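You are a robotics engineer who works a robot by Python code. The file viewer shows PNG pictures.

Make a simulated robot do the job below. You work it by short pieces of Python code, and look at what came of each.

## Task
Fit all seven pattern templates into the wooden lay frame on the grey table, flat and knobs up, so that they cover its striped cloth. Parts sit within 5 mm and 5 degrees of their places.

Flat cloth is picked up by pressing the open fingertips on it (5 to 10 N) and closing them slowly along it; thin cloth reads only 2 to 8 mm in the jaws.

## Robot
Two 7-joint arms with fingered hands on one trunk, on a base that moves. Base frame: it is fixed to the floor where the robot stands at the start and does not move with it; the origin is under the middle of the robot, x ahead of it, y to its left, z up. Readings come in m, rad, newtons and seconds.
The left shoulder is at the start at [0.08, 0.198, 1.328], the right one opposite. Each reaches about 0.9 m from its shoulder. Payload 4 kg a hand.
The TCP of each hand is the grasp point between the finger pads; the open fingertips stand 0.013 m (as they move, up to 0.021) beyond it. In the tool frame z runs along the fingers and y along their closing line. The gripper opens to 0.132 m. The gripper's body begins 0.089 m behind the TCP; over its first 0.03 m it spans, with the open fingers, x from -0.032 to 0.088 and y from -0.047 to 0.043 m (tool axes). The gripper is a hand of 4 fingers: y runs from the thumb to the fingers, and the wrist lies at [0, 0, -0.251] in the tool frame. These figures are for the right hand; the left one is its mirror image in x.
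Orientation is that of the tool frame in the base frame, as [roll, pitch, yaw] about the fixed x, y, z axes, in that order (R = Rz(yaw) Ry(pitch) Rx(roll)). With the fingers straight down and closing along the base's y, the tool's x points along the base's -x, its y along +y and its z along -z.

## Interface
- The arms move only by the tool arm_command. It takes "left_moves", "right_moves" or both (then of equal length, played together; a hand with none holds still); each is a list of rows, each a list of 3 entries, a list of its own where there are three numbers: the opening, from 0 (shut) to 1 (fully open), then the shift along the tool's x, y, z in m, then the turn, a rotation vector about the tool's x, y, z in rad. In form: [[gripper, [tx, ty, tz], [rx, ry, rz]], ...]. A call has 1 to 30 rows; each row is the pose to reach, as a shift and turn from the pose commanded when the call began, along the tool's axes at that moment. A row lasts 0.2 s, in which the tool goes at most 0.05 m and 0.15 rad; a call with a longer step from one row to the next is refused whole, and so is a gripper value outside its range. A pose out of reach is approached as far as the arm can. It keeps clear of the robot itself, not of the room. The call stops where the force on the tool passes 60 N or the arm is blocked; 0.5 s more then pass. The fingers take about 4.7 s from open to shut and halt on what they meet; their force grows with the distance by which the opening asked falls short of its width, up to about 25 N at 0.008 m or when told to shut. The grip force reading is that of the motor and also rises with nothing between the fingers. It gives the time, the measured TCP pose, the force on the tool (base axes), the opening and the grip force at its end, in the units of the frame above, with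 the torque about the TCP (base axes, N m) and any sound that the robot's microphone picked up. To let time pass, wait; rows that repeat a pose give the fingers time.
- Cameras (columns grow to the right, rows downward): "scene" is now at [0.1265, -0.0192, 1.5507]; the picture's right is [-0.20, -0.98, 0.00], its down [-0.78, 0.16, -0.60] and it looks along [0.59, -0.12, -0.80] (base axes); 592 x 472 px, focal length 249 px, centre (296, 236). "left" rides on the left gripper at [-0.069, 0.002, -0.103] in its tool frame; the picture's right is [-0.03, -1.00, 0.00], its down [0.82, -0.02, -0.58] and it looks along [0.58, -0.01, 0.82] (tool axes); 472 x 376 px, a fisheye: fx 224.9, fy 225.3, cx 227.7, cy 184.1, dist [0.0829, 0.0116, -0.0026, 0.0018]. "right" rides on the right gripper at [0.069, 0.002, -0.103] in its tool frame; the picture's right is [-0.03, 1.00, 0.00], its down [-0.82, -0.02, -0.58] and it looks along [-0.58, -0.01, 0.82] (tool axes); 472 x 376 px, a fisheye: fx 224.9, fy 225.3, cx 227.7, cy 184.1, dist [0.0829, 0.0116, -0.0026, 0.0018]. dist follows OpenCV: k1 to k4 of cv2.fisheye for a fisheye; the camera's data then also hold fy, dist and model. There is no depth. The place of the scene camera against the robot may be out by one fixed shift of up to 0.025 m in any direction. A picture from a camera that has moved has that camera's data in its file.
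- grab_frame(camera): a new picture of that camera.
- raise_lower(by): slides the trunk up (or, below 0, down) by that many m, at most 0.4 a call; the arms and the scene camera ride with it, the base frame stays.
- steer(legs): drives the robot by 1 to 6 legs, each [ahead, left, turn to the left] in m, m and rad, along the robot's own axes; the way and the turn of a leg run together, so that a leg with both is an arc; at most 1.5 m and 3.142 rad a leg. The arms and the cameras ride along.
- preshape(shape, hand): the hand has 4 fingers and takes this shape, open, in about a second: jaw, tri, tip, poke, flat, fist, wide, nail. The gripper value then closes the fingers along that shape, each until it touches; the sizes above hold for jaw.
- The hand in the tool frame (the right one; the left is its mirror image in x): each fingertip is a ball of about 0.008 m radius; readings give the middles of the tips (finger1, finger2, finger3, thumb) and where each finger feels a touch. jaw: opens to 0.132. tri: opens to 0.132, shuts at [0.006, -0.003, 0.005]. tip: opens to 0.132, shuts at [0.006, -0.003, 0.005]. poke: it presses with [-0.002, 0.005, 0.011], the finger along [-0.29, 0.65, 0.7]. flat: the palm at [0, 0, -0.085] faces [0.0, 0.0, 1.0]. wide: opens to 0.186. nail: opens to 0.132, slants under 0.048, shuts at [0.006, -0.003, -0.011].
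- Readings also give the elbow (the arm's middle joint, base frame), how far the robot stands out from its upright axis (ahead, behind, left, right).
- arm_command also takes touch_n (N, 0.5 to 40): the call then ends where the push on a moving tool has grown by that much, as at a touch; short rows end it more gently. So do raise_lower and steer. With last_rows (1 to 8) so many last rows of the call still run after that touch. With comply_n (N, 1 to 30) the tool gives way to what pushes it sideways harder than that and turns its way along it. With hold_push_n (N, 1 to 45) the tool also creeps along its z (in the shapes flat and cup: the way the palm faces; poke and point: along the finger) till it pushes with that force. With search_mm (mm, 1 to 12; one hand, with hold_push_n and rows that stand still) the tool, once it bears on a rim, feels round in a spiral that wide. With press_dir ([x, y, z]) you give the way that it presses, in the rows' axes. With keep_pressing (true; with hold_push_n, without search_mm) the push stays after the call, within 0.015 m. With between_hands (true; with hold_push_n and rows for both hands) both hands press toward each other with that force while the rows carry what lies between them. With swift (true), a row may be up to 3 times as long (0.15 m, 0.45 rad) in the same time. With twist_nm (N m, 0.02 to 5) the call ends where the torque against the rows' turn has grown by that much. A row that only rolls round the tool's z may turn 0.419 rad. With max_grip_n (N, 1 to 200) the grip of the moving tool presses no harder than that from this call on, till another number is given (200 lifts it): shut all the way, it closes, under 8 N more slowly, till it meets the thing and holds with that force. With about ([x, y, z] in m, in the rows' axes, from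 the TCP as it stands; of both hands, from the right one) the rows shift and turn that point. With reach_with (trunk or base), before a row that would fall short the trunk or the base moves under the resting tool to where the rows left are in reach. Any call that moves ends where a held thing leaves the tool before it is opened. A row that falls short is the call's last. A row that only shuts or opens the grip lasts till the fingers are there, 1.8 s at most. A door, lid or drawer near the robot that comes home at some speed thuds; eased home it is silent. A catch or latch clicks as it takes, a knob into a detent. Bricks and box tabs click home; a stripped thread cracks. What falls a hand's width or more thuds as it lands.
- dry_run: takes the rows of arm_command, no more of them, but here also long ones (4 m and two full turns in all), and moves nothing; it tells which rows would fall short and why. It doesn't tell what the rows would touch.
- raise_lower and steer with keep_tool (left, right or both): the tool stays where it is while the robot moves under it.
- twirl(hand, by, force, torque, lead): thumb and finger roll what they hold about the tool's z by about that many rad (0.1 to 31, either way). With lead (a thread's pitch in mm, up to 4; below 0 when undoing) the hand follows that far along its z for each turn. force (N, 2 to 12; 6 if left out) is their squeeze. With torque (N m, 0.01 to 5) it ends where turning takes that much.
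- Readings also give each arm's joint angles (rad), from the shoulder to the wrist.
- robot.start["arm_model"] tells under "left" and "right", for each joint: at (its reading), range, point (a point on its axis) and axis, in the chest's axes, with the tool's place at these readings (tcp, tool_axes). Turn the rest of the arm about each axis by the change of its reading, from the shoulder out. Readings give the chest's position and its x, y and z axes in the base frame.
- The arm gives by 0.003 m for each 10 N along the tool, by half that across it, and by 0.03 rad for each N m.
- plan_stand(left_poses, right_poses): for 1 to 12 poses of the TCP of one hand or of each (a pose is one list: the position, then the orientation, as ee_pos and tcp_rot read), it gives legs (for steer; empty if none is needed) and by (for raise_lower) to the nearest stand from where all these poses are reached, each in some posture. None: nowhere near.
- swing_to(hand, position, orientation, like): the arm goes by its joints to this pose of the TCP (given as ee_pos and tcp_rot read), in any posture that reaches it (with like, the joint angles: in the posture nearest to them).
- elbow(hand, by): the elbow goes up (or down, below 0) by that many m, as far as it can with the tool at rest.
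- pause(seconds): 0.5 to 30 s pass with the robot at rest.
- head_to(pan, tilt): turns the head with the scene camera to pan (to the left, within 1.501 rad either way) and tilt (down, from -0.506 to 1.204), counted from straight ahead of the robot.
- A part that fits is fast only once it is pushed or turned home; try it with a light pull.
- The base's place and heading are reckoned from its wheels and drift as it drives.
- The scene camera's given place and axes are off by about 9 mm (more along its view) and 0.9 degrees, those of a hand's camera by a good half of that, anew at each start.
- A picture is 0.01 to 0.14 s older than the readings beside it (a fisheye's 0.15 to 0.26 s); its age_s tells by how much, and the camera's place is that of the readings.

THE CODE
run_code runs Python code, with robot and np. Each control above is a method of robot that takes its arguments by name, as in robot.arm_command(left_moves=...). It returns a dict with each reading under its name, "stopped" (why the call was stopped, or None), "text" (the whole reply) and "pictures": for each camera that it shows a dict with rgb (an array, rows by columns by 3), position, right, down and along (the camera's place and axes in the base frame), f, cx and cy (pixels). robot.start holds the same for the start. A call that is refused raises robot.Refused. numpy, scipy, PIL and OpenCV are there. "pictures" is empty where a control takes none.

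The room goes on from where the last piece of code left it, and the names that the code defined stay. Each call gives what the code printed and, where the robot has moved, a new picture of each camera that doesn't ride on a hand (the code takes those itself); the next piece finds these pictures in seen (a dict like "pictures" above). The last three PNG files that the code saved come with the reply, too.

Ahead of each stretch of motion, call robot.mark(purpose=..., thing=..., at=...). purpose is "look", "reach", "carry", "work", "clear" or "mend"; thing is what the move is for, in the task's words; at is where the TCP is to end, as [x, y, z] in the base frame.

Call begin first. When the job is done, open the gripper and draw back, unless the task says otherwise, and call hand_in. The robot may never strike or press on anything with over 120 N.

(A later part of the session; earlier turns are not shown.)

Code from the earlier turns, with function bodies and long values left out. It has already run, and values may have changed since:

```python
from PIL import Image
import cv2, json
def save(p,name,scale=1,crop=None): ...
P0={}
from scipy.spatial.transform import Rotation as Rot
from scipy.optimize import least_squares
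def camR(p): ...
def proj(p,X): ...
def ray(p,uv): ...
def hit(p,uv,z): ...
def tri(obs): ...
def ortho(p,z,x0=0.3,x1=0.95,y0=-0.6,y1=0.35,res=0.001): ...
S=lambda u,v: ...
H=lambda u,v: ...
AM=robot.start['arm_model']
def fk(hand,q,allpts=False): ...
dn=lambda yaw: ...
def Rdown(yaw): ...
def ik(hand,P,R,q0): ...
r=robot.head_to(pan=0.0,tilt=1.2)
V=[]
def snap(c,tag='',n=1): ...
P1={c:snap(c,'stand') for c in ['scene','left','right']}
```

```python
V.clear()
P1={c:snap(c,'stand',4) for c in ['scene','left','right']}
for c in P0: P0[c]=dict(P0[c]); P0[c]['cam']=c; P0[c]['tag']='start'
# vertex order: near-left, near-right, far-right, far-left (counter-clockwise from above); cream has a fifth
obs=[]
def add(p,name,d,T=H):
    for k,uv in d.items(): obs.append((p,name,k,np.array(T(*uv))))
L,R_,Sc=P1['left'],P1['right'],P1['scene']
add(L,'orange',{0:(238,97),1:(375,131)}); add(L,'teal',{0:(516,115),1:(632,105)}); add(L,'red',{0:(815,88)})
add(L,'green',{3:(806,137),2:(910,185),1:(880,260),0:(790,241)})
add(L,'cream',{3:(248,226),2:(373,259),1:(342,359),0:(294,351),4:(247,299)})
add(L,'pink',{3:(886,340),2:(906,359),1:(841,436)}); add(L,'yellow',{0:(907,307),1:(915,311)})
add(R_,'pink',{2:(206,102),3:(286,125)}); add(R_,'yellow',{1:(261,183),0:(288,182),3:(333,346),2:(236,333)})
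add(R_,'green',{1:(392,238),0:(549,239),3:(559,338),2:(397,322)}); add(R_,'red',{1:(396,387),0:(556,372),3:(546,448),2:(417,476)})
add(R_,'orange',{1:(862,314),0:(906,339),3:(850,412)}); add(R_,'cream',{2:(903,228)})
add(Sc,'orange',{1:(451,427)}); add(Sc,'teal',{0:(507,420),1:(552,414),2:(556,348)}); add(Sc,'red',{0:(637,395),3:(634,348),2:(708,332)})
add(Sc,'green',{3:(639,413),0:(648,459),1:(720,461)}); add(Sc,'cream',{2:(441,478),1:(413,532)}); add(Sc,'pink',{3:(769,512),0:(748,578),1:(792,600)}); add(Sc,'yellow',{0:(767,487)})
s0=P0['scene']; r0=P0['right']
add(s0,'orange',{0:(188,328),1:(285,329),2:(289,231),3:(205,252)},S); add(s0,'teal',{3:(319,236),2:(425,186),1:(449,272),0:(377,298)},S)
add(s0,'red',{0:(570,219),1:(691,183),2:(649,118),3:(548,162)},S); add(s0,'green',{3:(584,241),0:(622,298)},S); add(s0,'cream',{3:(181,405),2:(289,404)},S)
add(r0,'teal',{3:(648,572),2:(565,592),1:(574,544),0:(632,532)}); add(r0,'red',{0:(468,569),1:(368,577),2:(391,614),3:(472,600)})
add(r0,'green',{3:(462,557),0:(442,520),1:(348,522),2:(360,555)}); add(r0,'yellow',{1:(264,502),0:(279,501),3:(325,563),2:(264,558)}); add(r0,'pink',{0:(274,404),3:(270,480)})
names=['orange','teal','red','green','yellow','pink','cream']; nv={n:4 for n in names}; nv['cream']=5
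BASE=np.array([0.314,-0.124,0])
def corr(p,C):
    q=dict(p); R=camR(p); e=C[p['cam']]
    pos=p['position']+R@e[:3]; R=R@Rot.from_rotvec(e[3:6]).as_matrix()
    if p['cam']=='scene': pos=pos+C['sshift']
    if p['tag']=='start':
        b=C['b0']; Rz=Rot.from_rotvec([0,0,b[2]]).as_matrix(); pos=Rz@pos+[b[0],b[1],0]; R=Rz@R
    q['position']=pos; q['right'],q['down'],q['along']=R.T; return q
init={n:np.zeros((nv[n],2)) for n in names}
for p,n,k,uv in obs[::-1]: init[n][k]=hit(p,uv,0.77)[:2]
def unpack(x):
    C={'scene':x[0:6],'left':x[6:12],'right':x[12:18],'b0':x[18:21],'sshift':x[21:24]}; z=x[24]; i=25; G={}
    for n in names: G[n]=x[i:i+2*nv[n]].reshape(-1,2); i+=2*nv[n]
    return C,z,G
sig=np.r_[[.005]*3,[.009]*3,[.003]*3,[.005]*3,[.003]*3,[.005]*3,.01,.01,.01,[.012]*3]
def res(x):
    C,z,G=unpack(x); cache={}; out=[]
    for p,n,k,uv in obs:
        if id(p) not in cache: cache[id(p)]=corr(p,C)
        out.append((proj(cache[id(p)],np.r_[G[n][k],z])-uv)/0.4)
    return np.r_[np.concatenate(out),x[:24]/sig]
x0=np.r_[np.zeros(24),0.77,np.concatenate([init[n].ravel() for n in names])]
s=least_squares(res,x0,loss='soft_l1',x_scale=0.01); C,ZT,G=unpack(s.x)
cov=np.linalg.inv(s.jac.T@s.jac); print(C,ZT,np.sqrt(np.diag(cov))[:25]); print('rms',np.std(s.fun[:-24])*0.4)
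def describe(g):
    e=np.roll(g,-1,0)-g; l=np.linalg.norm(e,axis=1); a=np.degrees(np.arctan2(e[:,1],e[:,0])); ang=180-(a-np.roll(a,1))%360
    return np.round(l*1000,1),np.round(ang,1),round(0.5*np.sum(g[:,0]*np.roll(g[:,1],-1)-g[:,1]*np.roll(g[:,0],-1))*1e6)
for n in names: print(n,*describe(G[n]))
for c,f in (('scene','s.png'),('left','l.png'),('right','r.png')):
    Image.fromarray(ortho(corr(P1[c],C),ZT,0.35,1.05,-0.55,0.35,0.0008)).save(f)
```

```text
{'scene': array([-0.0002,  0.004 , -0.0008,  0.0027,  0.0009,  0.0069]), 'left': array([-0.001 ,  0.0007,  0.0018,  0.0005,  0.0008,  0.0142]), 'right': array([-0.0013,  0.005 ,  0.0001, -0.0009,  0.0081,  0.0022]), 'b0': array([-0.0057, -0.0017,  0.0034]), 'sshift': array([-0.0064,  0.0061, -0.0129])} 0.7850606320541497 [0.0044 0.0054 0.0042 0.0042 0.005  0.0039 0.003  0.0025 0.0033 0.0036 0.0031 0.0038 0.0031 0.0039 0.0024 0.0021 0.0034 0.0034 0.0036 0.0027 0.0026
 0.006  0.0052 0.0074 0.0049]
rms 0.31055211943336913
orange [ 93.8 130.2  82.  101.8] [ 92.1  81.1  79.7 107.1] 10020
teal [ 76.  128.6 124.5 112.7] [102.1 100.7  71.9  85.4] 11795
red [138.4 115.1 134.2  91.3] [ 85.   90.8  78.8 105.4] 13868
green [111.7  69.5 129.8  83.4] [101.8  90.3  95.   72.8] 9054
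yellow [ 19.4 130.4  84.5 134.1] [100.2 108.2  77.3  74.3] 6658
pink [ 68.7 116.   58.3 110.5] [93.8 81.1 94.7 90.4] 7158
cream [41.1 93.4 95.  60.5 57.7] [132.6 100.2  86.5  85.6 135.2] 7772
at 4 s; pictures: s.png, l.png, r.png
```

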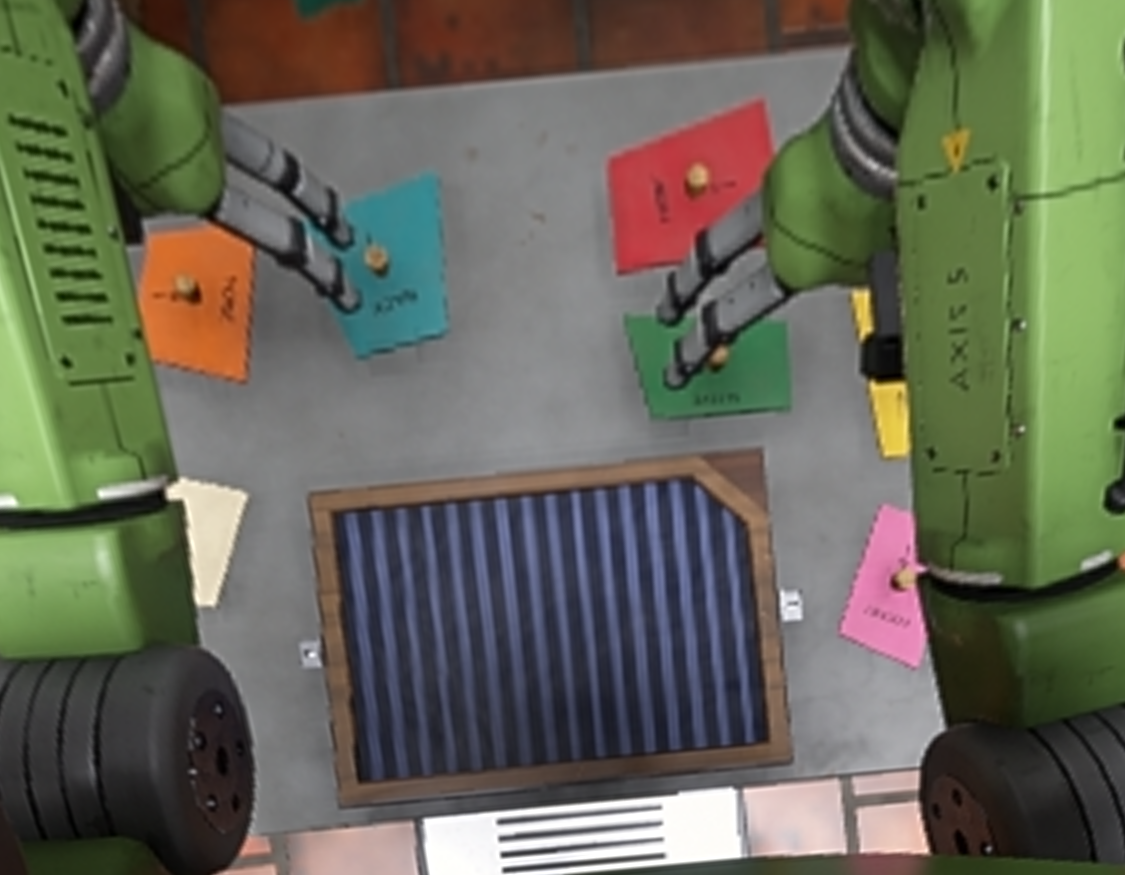

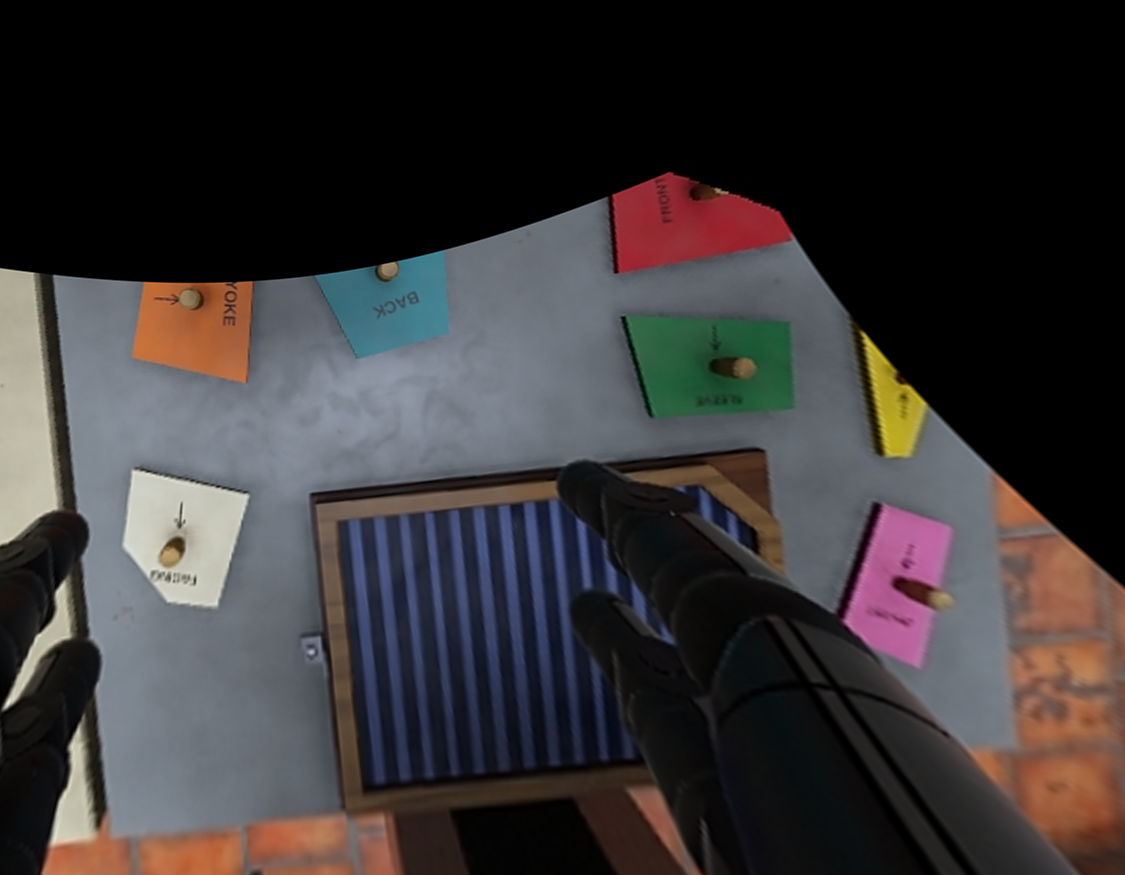

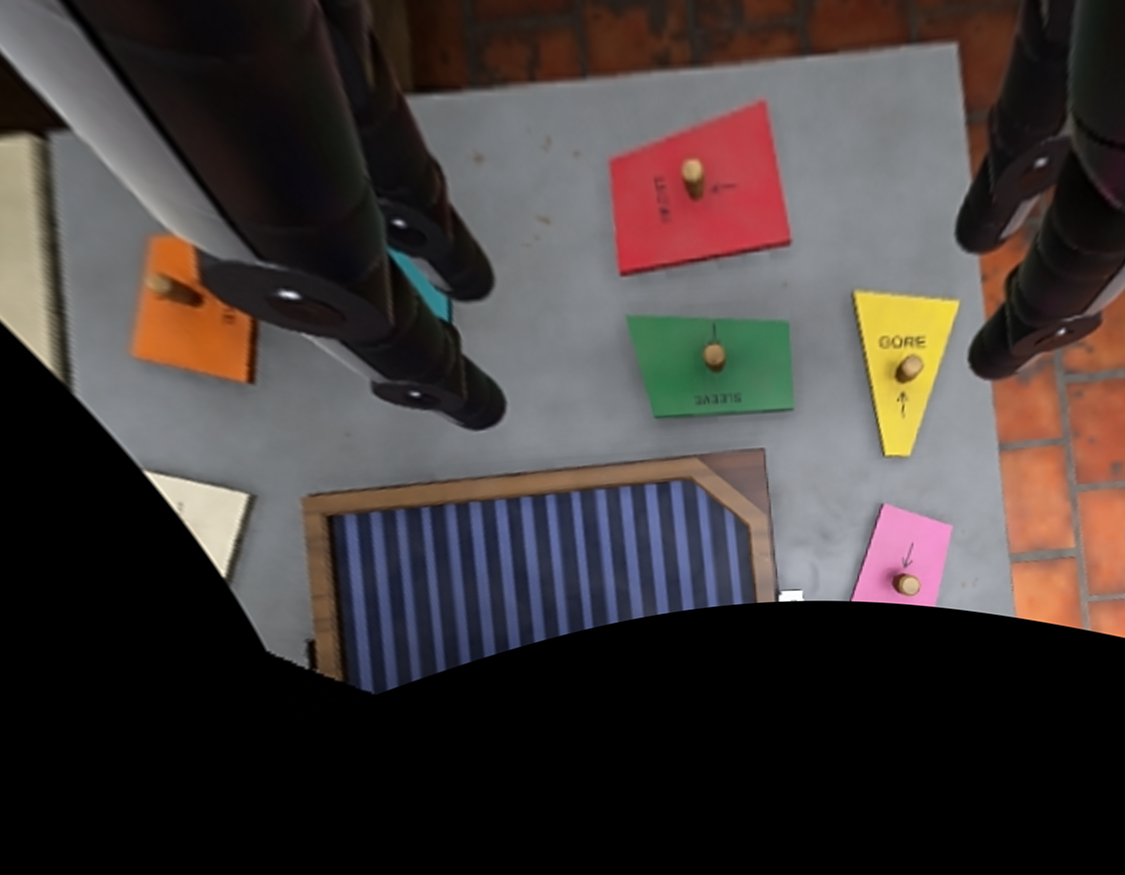

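```python
def rot2(a): return np.array([[np.cos(a),-np.sin(a)],[np.sin(a),np.cos(a)]])
def cen(g):
    h=np.roll(g,-1,0); c=g[:,0]*h[:,1]-g[:,1]*h[:,0]; return ((g+h)*c[:,None]).sum(0)/(3*c.sum())
def normals(g):
    e=np.roll(g,-1,0)-g; n=np.stack([e[:,1],-e[:,0]],1); return n/np.linalg.norm(n,axis=1,keepdims=True)
def sep(a,b):
    na,nb=normals(a),normals(b)
    return max(((b@na.T).min(0)-(a*na).sum(1)).max(),((a@nb.T).min(0)-(b*nb).sum(1)).max())
o2=lambda u,v:np.array([1.05-v*0.0008,0.35-u*0.0008])
F0=np.array([o2(358,781),o2(768,742),o2(749,524),o2(692,477),o2(332,513)])
arrow={'orange':95,'teal':165,'red':-90,'green':183,'yellow':5,'pink':203,'cream':186}
def place(n,t): return (G[n]-cen(G[n]))@rot2(t[2]).T+t[:2]
def pen(x,F,m=0.0):
    ps=[place(n,x[3*i:3*i+3]) for i,n in enumerate(names)]; out=[]; nf=normals(F); df=(F*nf).sum(1)
    for i,a in enumerate(ps):
        out+=list(np.maximum(a@nf.T-df+m,0).ravel())
        for b in ps[:i]: out.append(max(0,m-sep(a,b)))
    return np.array(out)*1000
import time; t0=time.time(); rng=np.random.default_rng(0); sols=[]
while time.time()-t0<40:
    x=[]
    for n in names:
        c=F0[0]+rng.uniform(.15,.85)*(F0[1]-F0[0])+rng.uniform(.2,.8)*(F0[4]-F0[0])
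        if n=='cream': c=np.array([0.61,-0.2])
        x+=[c[0],c[1],np.radians(arrow[n])]
    s2=least_squares(pen,x,args=(F0,),x_scale=[.01,.01,.03]*7,max_nfev=25); sols.append((s2.cost,s2.x))
    if s2.cost<1: break
sols.sort(key=lambda a:a[0]); print(len(sols),[round(a[0],1) for a in sols[:8]])
col={'orange':(240,130,40),'teal':(50,160,170),'red':(210,40,60),'green':(50,140,70),'yellow':(240,210,40),'pink':(240,130,210),'cream':(235,230,200)}
def drawlay(polys,F,name):
    im=np.full((900,1200,3),60,np.uint8); c=cen(F)
    T=lambda g:np.round(np.stack([600-(g[:,1]-c[1])*3000,450-(g[:,0]-c[0])*3000],1)*16).astype(np.int32)
    cv2.fillPoly(im,[T(F)],(0,0,90),cv2.LINE_AA,4)
    for n,g in polys.items(): cv2.fillPoly(im,[T(g)],col[n],cv2.LINE_AA,4)
    for n,g in polys.items():
        cv2.polylines(im,[T(g)],True,(255,255,255),1,cv2.LINE_AA,4)
        for k,u in enumerate(T(g*0.8+0.2*cen(g))//16): cv2.putText(im,str(k),tuple(map(int,u)),0,0.6,(0,0,0),2)
    Image.fromarray(im).save(name)
xb=sols[0][1]; drawlay({n:place(n,xb[3*i:3*i+3]) for i,n in enumerate(names)},F0,'lay.png'); print(xb.reshape(-1,3)*[1,1,57.3])
```

```text
50 [np.float64(0.8), np.float64(20.0), np.float64(144.5), np.float64(153.5), np.float64(187.1), np.float64(279.0), np.float64(325.2), np.float64(359.9)]
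[[  0.616   -0.1032  98.4059]
 [  0.5055  -0.2033 163.8713]
 [  0.495    0.0191 -94.5196]
 [  0.6056   0.0141 180.3848]
 [  0.5166  -0.0629  11.6131]
 [  0.5079  -0.1217 186.6642]
 [  0.6138  -0.2022 192.2209]]
at 4 s; pictures: lay.png
```

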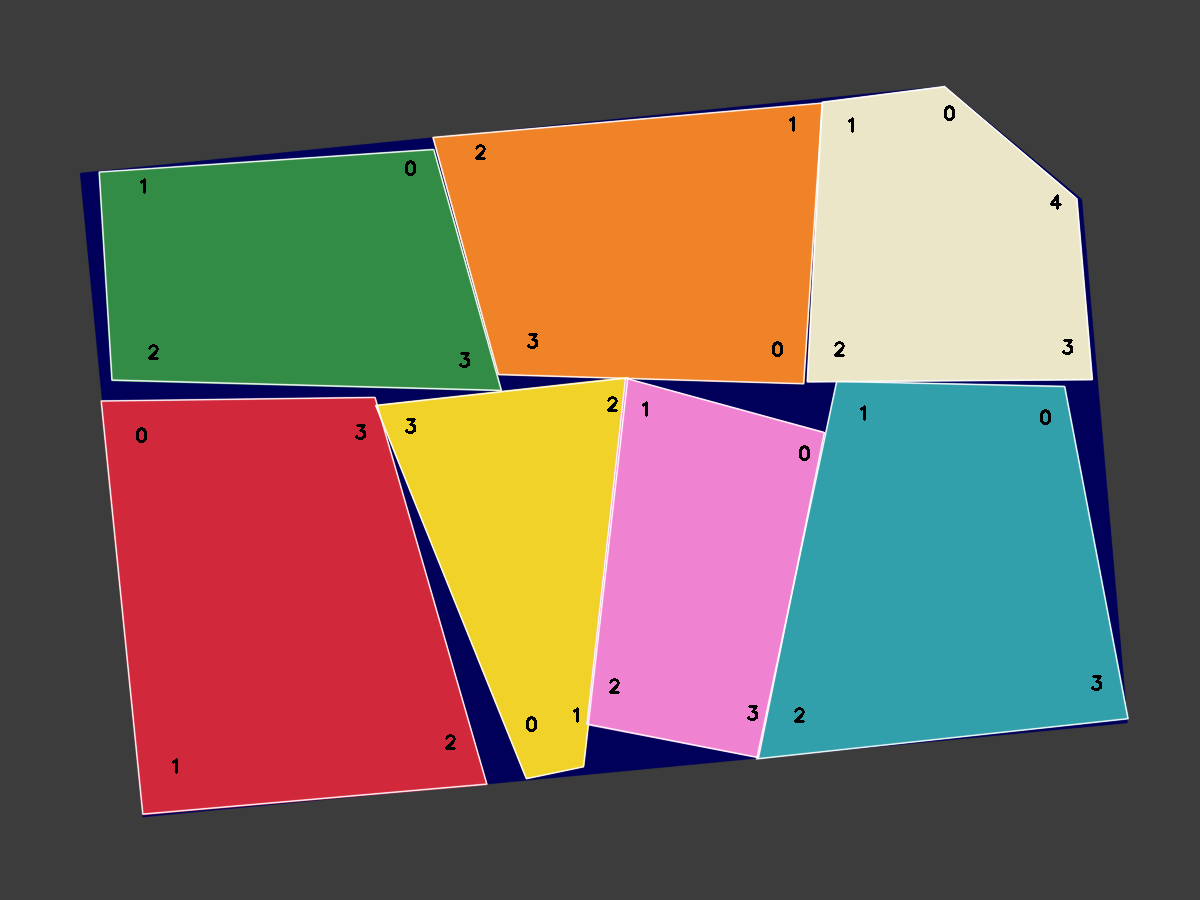

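```python
save(P1['left'],'l.png',7,(110,100,280,260))
save(P1['right'],'r.png',7,(100,0,290,180))
save(P0['right'],'s.png',8,(120,130,260,290))
```

```text
at 4 s; pictures: l.png, r.png, s.png
```

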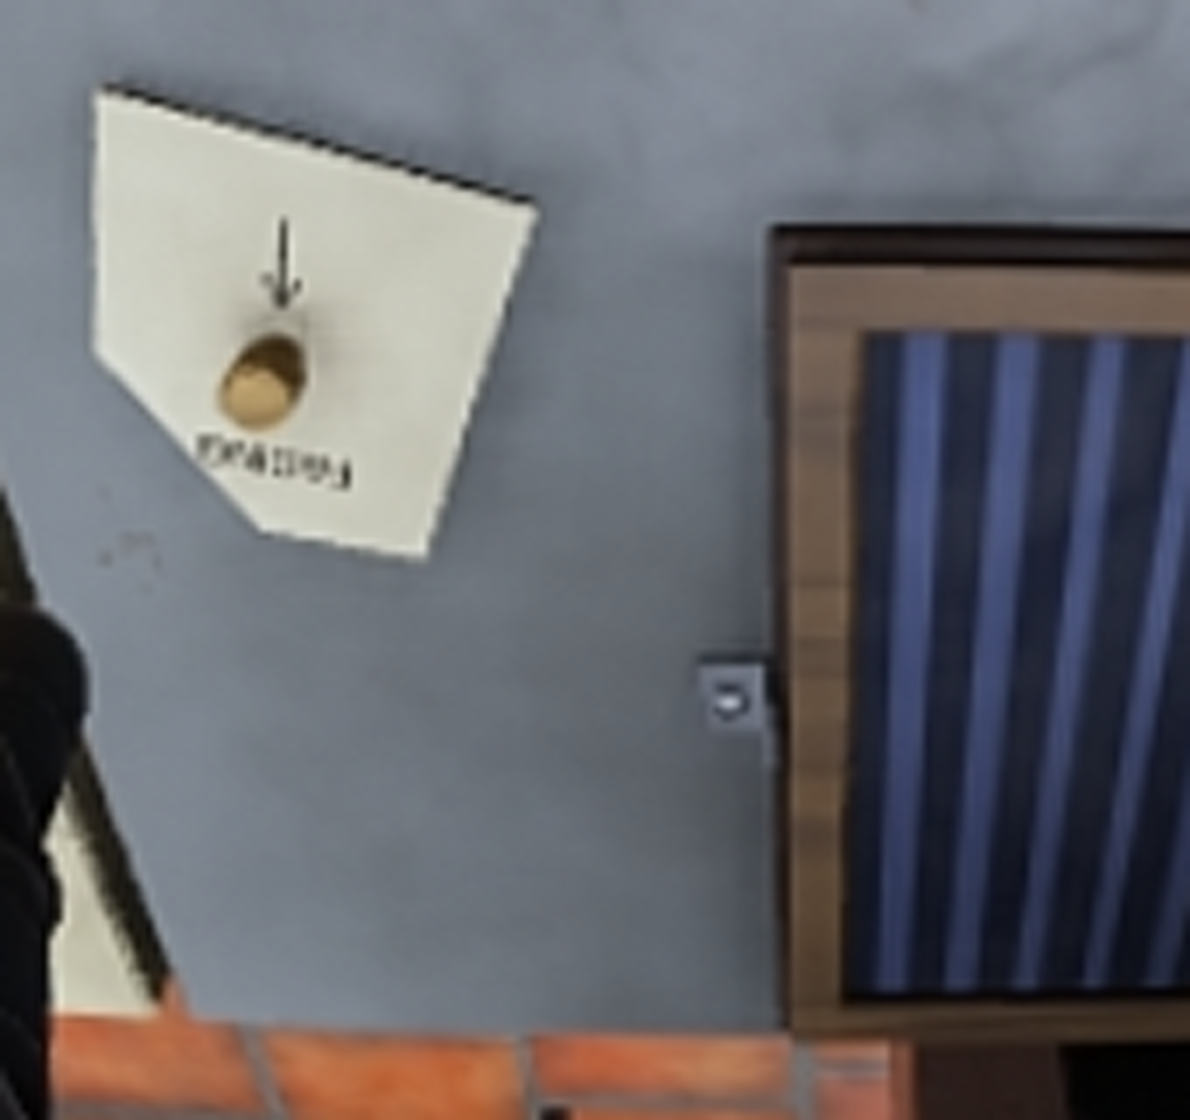

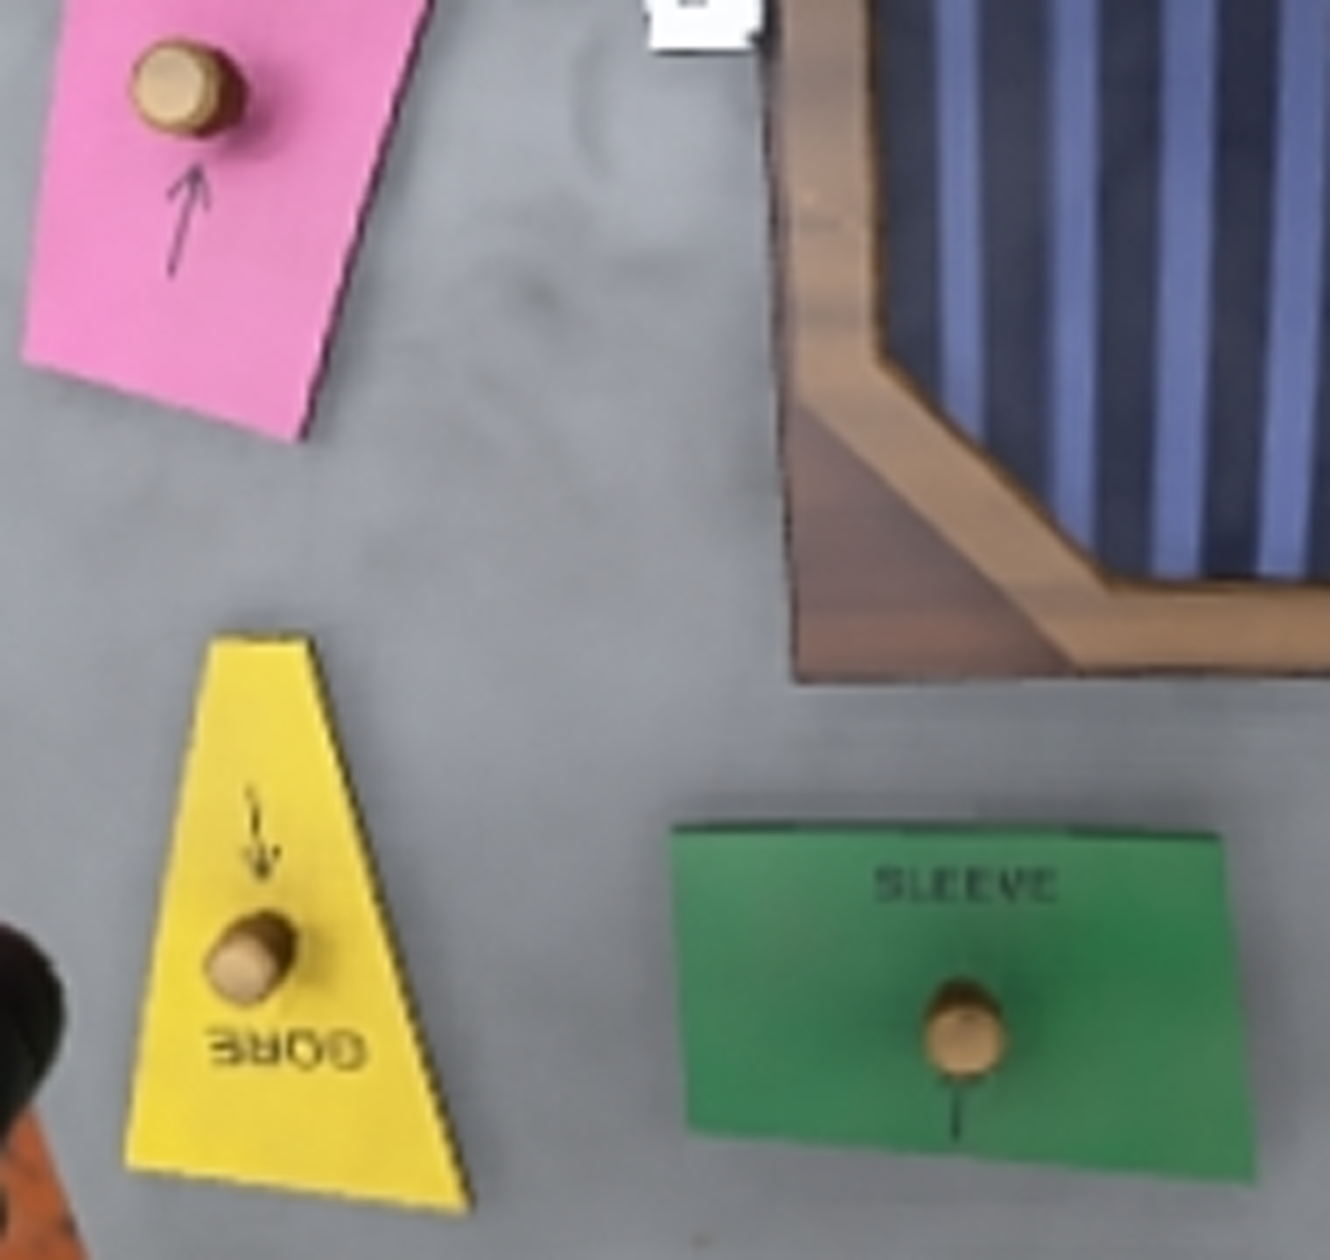

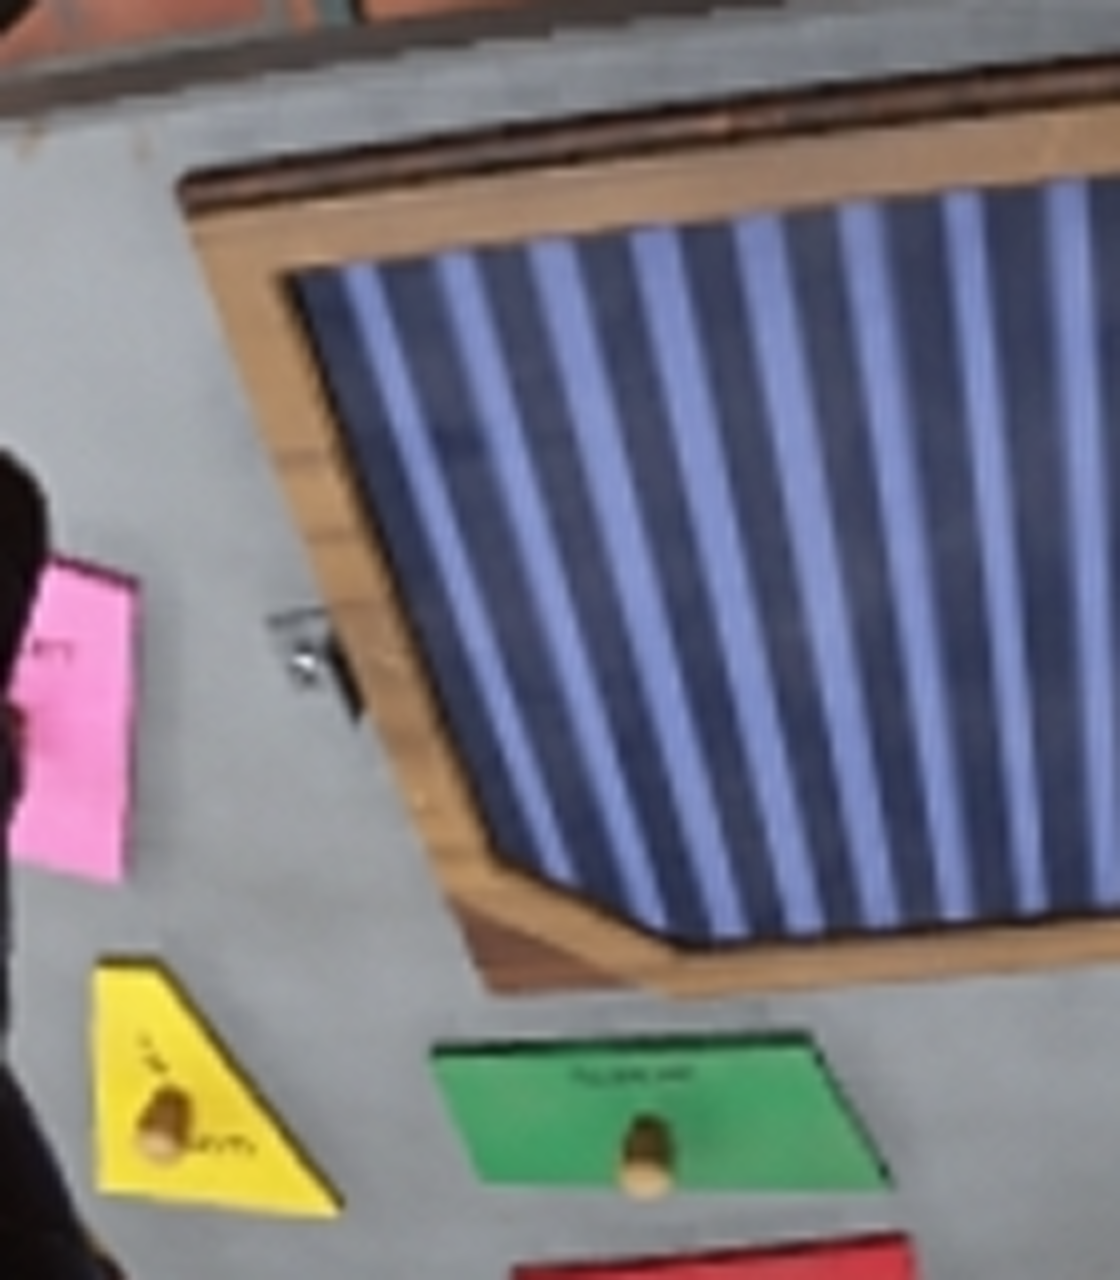

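```python
from scipy.ndimage import map_coordinates
# ---- parameter store
PAR={}; PRI={}
def setp(k,v,sd=None,mu=None):
    PAR[k]=np.atleast_1d(np.array(v,float))
    if sd is not None: PRI[k]=(PAR[k].copy() if mu is None else np.zeros_like(PAR[k])+mu,np.zeros_like(PAR[k])+sd)
setp('scene',C['scene'],sig[0:6],0);setp('left',C['left'],sig[6:12],0);setp('right',C['right'],sig[12:18],0);setp('b0',C['b0'],.01,0);setp('sshift',C['sshift'],.012,0)
fy0=0.096; fc=(F0[1]+F0[4])/2
setp('fpose',[fc[0],fc[1],fy0],[.05,.05,.1]); setp('fdim',[0.21,0.322,0.041,0.041],.05); setp('zrim',ZT+0.008,.05); setp('zt',ZT,.05)
# mid line x=a+b*y ; cuts y=a+b*x  (frame-local)
setp('mid',[0.02,0.1],1); setp('cuts',[0.043,0.2,-0.073,-0.17, 0.066,0.2, -0.015,-0.31, -0.093,0.06],1); setp('gap',[0.001,0.001],.01)
def inter(l1,l2): return np.linalg.solve(np.array([l1[:2],l2[:2]]),[l1[2],l2[2]])
def nl(a,b,c): n=np.hypot(a,b); return np.array([a,b,c])/n
def polyl(ls):
    a=np.array(ls); b=np.roll(a,1,0); d=b[:,0]*a[:,1]-b[:,1]*a[:,0]
    return np.stack([(b[:,2]*a[:,1]-b[:,1]*a[:,2])/d,(b[:,0]*a[:,2]-b[:,2]*a[:,0])/d],1)
def layout(P):
    h,w,a,b=P['fdim']; near,right,far,left=nl(-1,0,h/2),nl(0,-1,w/2),nl(1,0,h/2),nl(0,1,w/2)
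    ch=nl(b,-a,b*(h/2-a)+a*w/2); m=nl(1,-P['mid'][1],P['mid'][0]); c=[nl(-v,1,u) for u,v in P['cuts'].reshape(-1,2)]
    g=np.array([0,0,P['gap'][0]]); k=np.array([0,0,P['gap'][1]])
    Lh={'green':[far-k,left-k,-m-g,-c[0]-g],'orange':[-c[1]-g,far-k,c[0]-g,-m-g],'cream':[far-k,c[1]-g,-m-g,right-k,ch-k],
       'red':[left-k,near-k,-c[2]-g,m-g],'yellow':[near-k,-c[3]-g,m-g,c[2]-g],'teal':[m-g,c[3]-g,near-k,-c[4]-g],'pink':[m-g,c[4]-g,near-k,right-k]}
    o={n:polyl(l) for n,l in Lh.items()}; o['frame']=polyl([near,right,ch,far,left]); return o
def fit2(a,b):
    ca,cb=a.mean(0),b.mean(0); A,B=a-ca,b-cb; t=np.arctan2((A[:,0]*B[:,1]-A[:,1]*B[:,0]).sum(),(A*B).sum()); return np.r_[cb-rot2(t)@ca,t]
LY=layout(PAR)
for n in names: setp('t_'+n,fit2(LY[n]-cen(LY[n]),G[n]),[.05,.05,.5])
def shapes(P):
    o=layout(P); return {n:(g if n=='frame' else g-cen(g)) for n,g in o.items()}
def objT(P,key):
    # 3D pose of the top face of an object instance
    if key=='frame': t=P['fpose']; z=P['zrim'][0]
    elif key[0]=='t': t=P[key]; z=P['zt'][0]
    elif key[0]=='f': t=P[key]; z=P['zin'][0]
    else: t=P[key]; return Rot.from_euler('xyz',[0,0,t[3]]).as_matrix() if len(t)==4 else Rot.from_rotvec([t[4],t[5],0]).as_matrix()@Rot.from_euler('z',t[3]).as_matrix(),t[:3]
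    c,s_=np.cos(t[2]),np.sin(t[2]); return np.array([[c,-s_,0],[s_,c,0],[0,0,1]]),np.array([t[0],t[1],z])
def obj3(P,key,SH=None):
    SH=SH or shapes(P); g=SH[key.split('_')[-1]]; R,t=objT(P,key); return np.c_[g,np.zeros(len(g))]@R.T+t
def cam(p,P=None):
    P=P or PAR; q=corr(p,P); k=p.get('vid')
    if k in P:
        e=P[k]; q['position']=q['position']+e[:3]; R=Rot.from_rotvec(e[3:]).as_matrix()@camR(q); q['right'],q['down'],q['along']=R.T
    return q
def iscol(n,c):
    h,s_,v=cv2.cvtColor(np.float32(np.clip(c,0,255)/255).reshape(1,1,3),cv2.COLOR_RGB2HSV)[0,0]
    return {'orange':12<h<38 and s_>.55 and v>.4,'teal':170<h<205 and s_>.35 and v>.3,'red':(h>338 or h<5) and s_>.55 and v>.35,'green':120<h<160 and s_>.35 and v>.2,
     'yellow':42<h<65 and s_>.5 and v>.45,'pink':295<h<338 and .25<s_<.65 and v>.5,'cream':25<h<110 and .03<s_<.3 and v>.55,'frame':15<h<42 and .2<s_<.65 and .25<v<.85}[n]
def edges(p,key,rng_=3.0,step=3.0,io=2.5):
    q=cam(p); X=obj3(PAR,key); n=key.split('_')[-1]; im=p['rgb'].astype(float); Hh,Ww=im.shape[:2]; out=[]; sg=-1 if key=='frame' else 1
    ts=np.arange(-rng_-io-1,rng_+io+1.01,0.25); ko=int(io*4)
    for k in range(len(X)):
        A,B=X[k],X[(k+1)%len(X)]; e=(B-A)/np.linalg.norm(B-A); nn=sg*np.array([e[1],-e[0],0])
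        ss=np.linspace(0,1,200); uv=proj(q,A+ss[:,None]*(B-A)); cl=np.r_[0,np.cumsum(np.linalg.norm(np.diff(uv,axis=0),axis=1))]
        for d in np.arange(3.5,cl[-1]-3.49,step):
            M=A+np.interp(d,cl,ss)*(B-A); u=proj(q,M)
            if (M-q['position'])@q['along']<0.01 or not(7<u[0]<Ww-8 and 7<u[1]<Hh-8): continue
            tg=proj(q,M+e*1e-4)-u; tg/=np.linalg.norm(tg); no=np.array([tg[1],-tg[0]])
            if no@(proj(q,M+nn*1e-4)-u)<0: no=-no
            sw=no@(proj(q,M-[0,0,0.005])-u)
            pts=u+ts[:,None,None]*no+np.array([-1,0,1])[None,:,None]*tg
            pr=np.stack([map_coordinates(im[...,c],[pts[...,1],pts[...,0]],order=1,mode='nearest').mean(1) for c in range(3)],1)
            gr=np.zeros(len(ts)); gr[2:-2]=np.linalg.norm(pr[4:]-pr[:-4],axis=1); got=None
            for i in range(ko+2,len(ts)-ko-2):
                if gr[i]>14 and gr[i]>=gr[i-3:i+4].max() and iscol(n,pr[i-ko]):
                    ci=pr[i-ko-2:i-ko+2].mean(0)
                    co=pr[i+ko-1:i+ko+3].mean(0) if sw<0.15 else pr[i+1+np.argmin(pr[i+1:i+ko+1].sum(1))]
                    dd=ci-co
                    if np.linalg.norm(dd)<35: continue
                    if sw<0.15 and iscol(n,co): continue
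                    al=(pr-co)@dd/(dd@dd)
                    for j in range(i-4,i+5):
                        if al[j]>=.5>al[j+1]: got=ts[j]+0.25*(al[j]-.5)/(al[j]-al[j+1]); break
                    break
            if got is not None:
                w=0.3 if sw<0.15 else (0.45 if sw>1.8 else 0.8)
                if 0.15<=sw<1.8: got+=0.25
                out.append((k,*(u+got*no),w))
    return np.array(out).reshape(-1,4)
EO={}; VIEWS={}; PO=[]; EXTRA=[]
def reg(p,vid,sd=(.0005,.0015)):
    p['vid']=vid; VIEWS[vid]=p; setp(vid,np.zeros(6),[sd[0]]*3+[sd[1]]*3)
def eres(q,X,E):
    k=E[:,0].astype(int); A=X[k]-q['position']; B=X[(k+1)%len(X)]-q['position']; nn=np.cross(A,B); nn/=np.linalg.norm(nn,axis=1,keepdims=True)
    return ((E[:,4:7]@camR(q).T)*nn).sum(1)*q['f']*E[:,7]
def measure(p,key,**kw):
    E=edges(p,key,**kw)
    if len(E)<4: EO.pop((p['vid'],key),None); return 0
    d=ray(p,E[:,1:3])@camR(p); cnt=np.bincount(E[:,0].astype(int))[E[:,0].astype(int)]
    sc=np.ones(len(E)) if p.get('model')=='fisheye' else 1/d[:,2]**1.5
    EO[(p['vid'],key)]=np.c_[E,d,sc,np.sqrt(np.maximum(cnt/4,1))]; return len(E)
def allres(P,keys,sel=None):
    SH=shapes(P); cs={}; xs={}; out=[]
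    for (v,key),E in EO.items():
        if sel and not sel(v,key): continue
        if v not in cs: cs[v]=cam(VIEWS[v],P)
        if key not in xs: xs[key]=obj3(P,key,SH)
        r=eres(cs[v],xs[key],E)/E[:,3]; r=np.sign(r)*np.sqrt(4*np.log1p(r*r/4)); out.append(r/E[:,8])
    for f in EXTRA: out.append(np.atleast_1d(f(P)))
    for k in keys:
        if k in PRI: out.append((P[k]-PRI[k][0])/PRI[k][1])
    return np.concatenate(out)
SD={}
def solve(keys=None,sel=None,nf=15):
    keys=keys or list(PAR); ix=np.cumsum([0]+[len(PAR[k]) for k in keys]); x0=np.concatenate([PAR[k] for k in keys])
    def f(x):
        P=dict(PAR); x=x0+x*1e-3
        for i,k in enumerate(keys): P[k]=x[ix[i]:ix[i+1]]
        return allres(P,keys,sel)
    x=np.zeros(len(x0)); r=f(x); lam=1e-6
    for it in range(nf):
        J=np.stack([(f(x+1e-3*e)-r)/1e-3 for e in np.eye(len(x))],1); A=J.T@J; g=J.T@r
        for t in range(8):
            dx=-np.linalg.solve(A+lam*np.diag(np.diag(A))+1e-12*np.eye(len(x)),g); r2=f(x+dx)
            if r2@r2<r@r: break
            lam*=10
        imp=r@r-r2@r2
        if imp>0: x+=dx; r=r2; lam/=10
        if imp<0.02: break
    sd=np.sqrt(np.diag(np.linalg.pinv(A)))*1e-3
    for i,k in enumerate(keys): PAR[k]=(x0+x*1e-3)[ix[i]:ix[i+1]]; SD[k]=sd[ix[i]:ix[i+1]]
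    return r@r,len(r)
# start the layout from the hand-picked corners
EXTRA.append(lambda P:np.concatenate([(obj3(P,'t_'+n)[:,:2]-G[n]).ravel()*1000 for n in names]+[(P['gap']-0.001)*1e5]))
print(solve(['fdim','mid','cuts','gap']+['t_'+n for n in names])); EXTRA.clear(); print(PAR['fdim'])
for c in P0: reg(P0[c],'v0'+c); reg(P1[c],'v1'+c)
t0=time.time()
for it,rg in enumerate((4,2.5)):
    for p in VIEWS.values():
        for key in ['frame']+['t_'+n for n in names]: measure(p,key,rng_=rg)
    print(solve(),time.time()-t0)
def show(keys):
    for k in keys: print(k,PAR[k],'+-',SD.get(k))
show([k for k in PAR if k[0]!='v'])
def overlay(p,name,keys=None,scale=3,crop=None):
    q=cam(p); im=cv2.resize(p['rgb'],None,fx=scale,fy=scale,interpolation=cv2.INTER_CUBIC)
    for key in keys or [k for v,k in EO if v==p['vid']]:
        X=obj3(PAR,key); pts=np.concatenate([np.linspace(X[i-1],X[i],30) for i in range(len(X))])
        cv2.polylines(im,[np.round(((proj(q,pts)+.5)*scale-.5)*16).astype(np.int32)],True,(255,255,255),1,cv2.LINE_AA,4)
        for e in EO.get((p['vid'],key),[]): cv2.circle(im,tuple(int(round(((a+.5)*scale-.5)*16)) for a in e[1:3]),20,(0,255,0) if e[3]<.4 else (255,0,0),-1,cv2.LINE_AA,4)
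    if crop: im=im[crop[1]*scale:crop[3]*scale,crop[0]*scale:crop[2]*scale]
    Image.fromarray(im).save(name)
overlay(P1['left'],'l.png');overlay(P1['right'],'r.png');overlay(P1['scene'],'s.png',scale=6,crop=(190,150,410,340))
```

```text
(np.float64(17.337962555684292), 99)
[0.2137 0.3285 0.0413 0.0399]
(np.float64(326.75971315499044), 1592) 2.9209563732147217
(np.float64(274.4512268114158), 1599) 4.320075273513794
scene [-0.0017  0.0006  0.0025 -0.0022  0.0047  0.0011] +- [0.004  0.0039 0.004  0.0028 0.003  0.003 ]
left [-0.0003  0.0001  0.0025 -0.0029  0.0022  0.0098] +- [0.0026 0.0023 0.0022 0.0022 0.0024 0.0027]
right [-0.0007  0.0033 -0.0009 -0.0032  0.0065 -0.001 ] +- [0.0026 0.0023 0.0022 0.0017 0.0022 0.0027]
b0 [-0.0067 -0.0013  0.003 ] +- [0.003  0.0018 0.0019]
sshift [-0.0077  0.006  -0.0093] +- [0.0046 0.0046 0.0058]
fpose [ 0.5462 -0.093   0.1042] +- [0.0025 0.0022 0.0035]
fdim [0.216  0.328  0.0413 0.0412] +- [0.0021 0.0031 0.0008 0.0008]
zrim [0.7923] +- [0.0036]
zt [0.7856] +- [0.0037]
mid [0.0193 0.1001] +- [0.0003 0.0019]
cuts [ 0.0258  0.2155 -0.0639 -0.1685  0.0662  0.1932 -0.0099 -0.3254 -0.0918  0.1107] +- [0.0008 0.0099 0.0009 0.0097 0.001  0.0093 0.0007 0.01   0.0013 0.0125]
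gap [0.0006 0.002 ] +- [0.0003 0.0005]
t_orange [ 0.8074  0.1899 -1.6219] +- [0.0026 0.0033 0.0091]
t_teal [ 0.8357  0.0433 -2.7616] +- [0.0026 0.0024 0.0082]
t_red [ 0.8954 -0.2089  1.7569] +- [0.003  0.0026 0.0057]
t_green [ 0.7583 -0.22   -3.0742] +- [0.0023 0.0026 0.0053]
t_yellow [ 0.7629 -0.3717  0.0007] +- [0.0025 0.0036 0.0092]
t_pink [ 0.5823 -0.3695  2.8248] +- [0.0026 0.0036 0.01  ]
t_cream [0.6207 0.2022 3.0321] +- [0.0024 0.0033 0.009 ]
at 4 s; pictures: l.png, r.png, s.png
```

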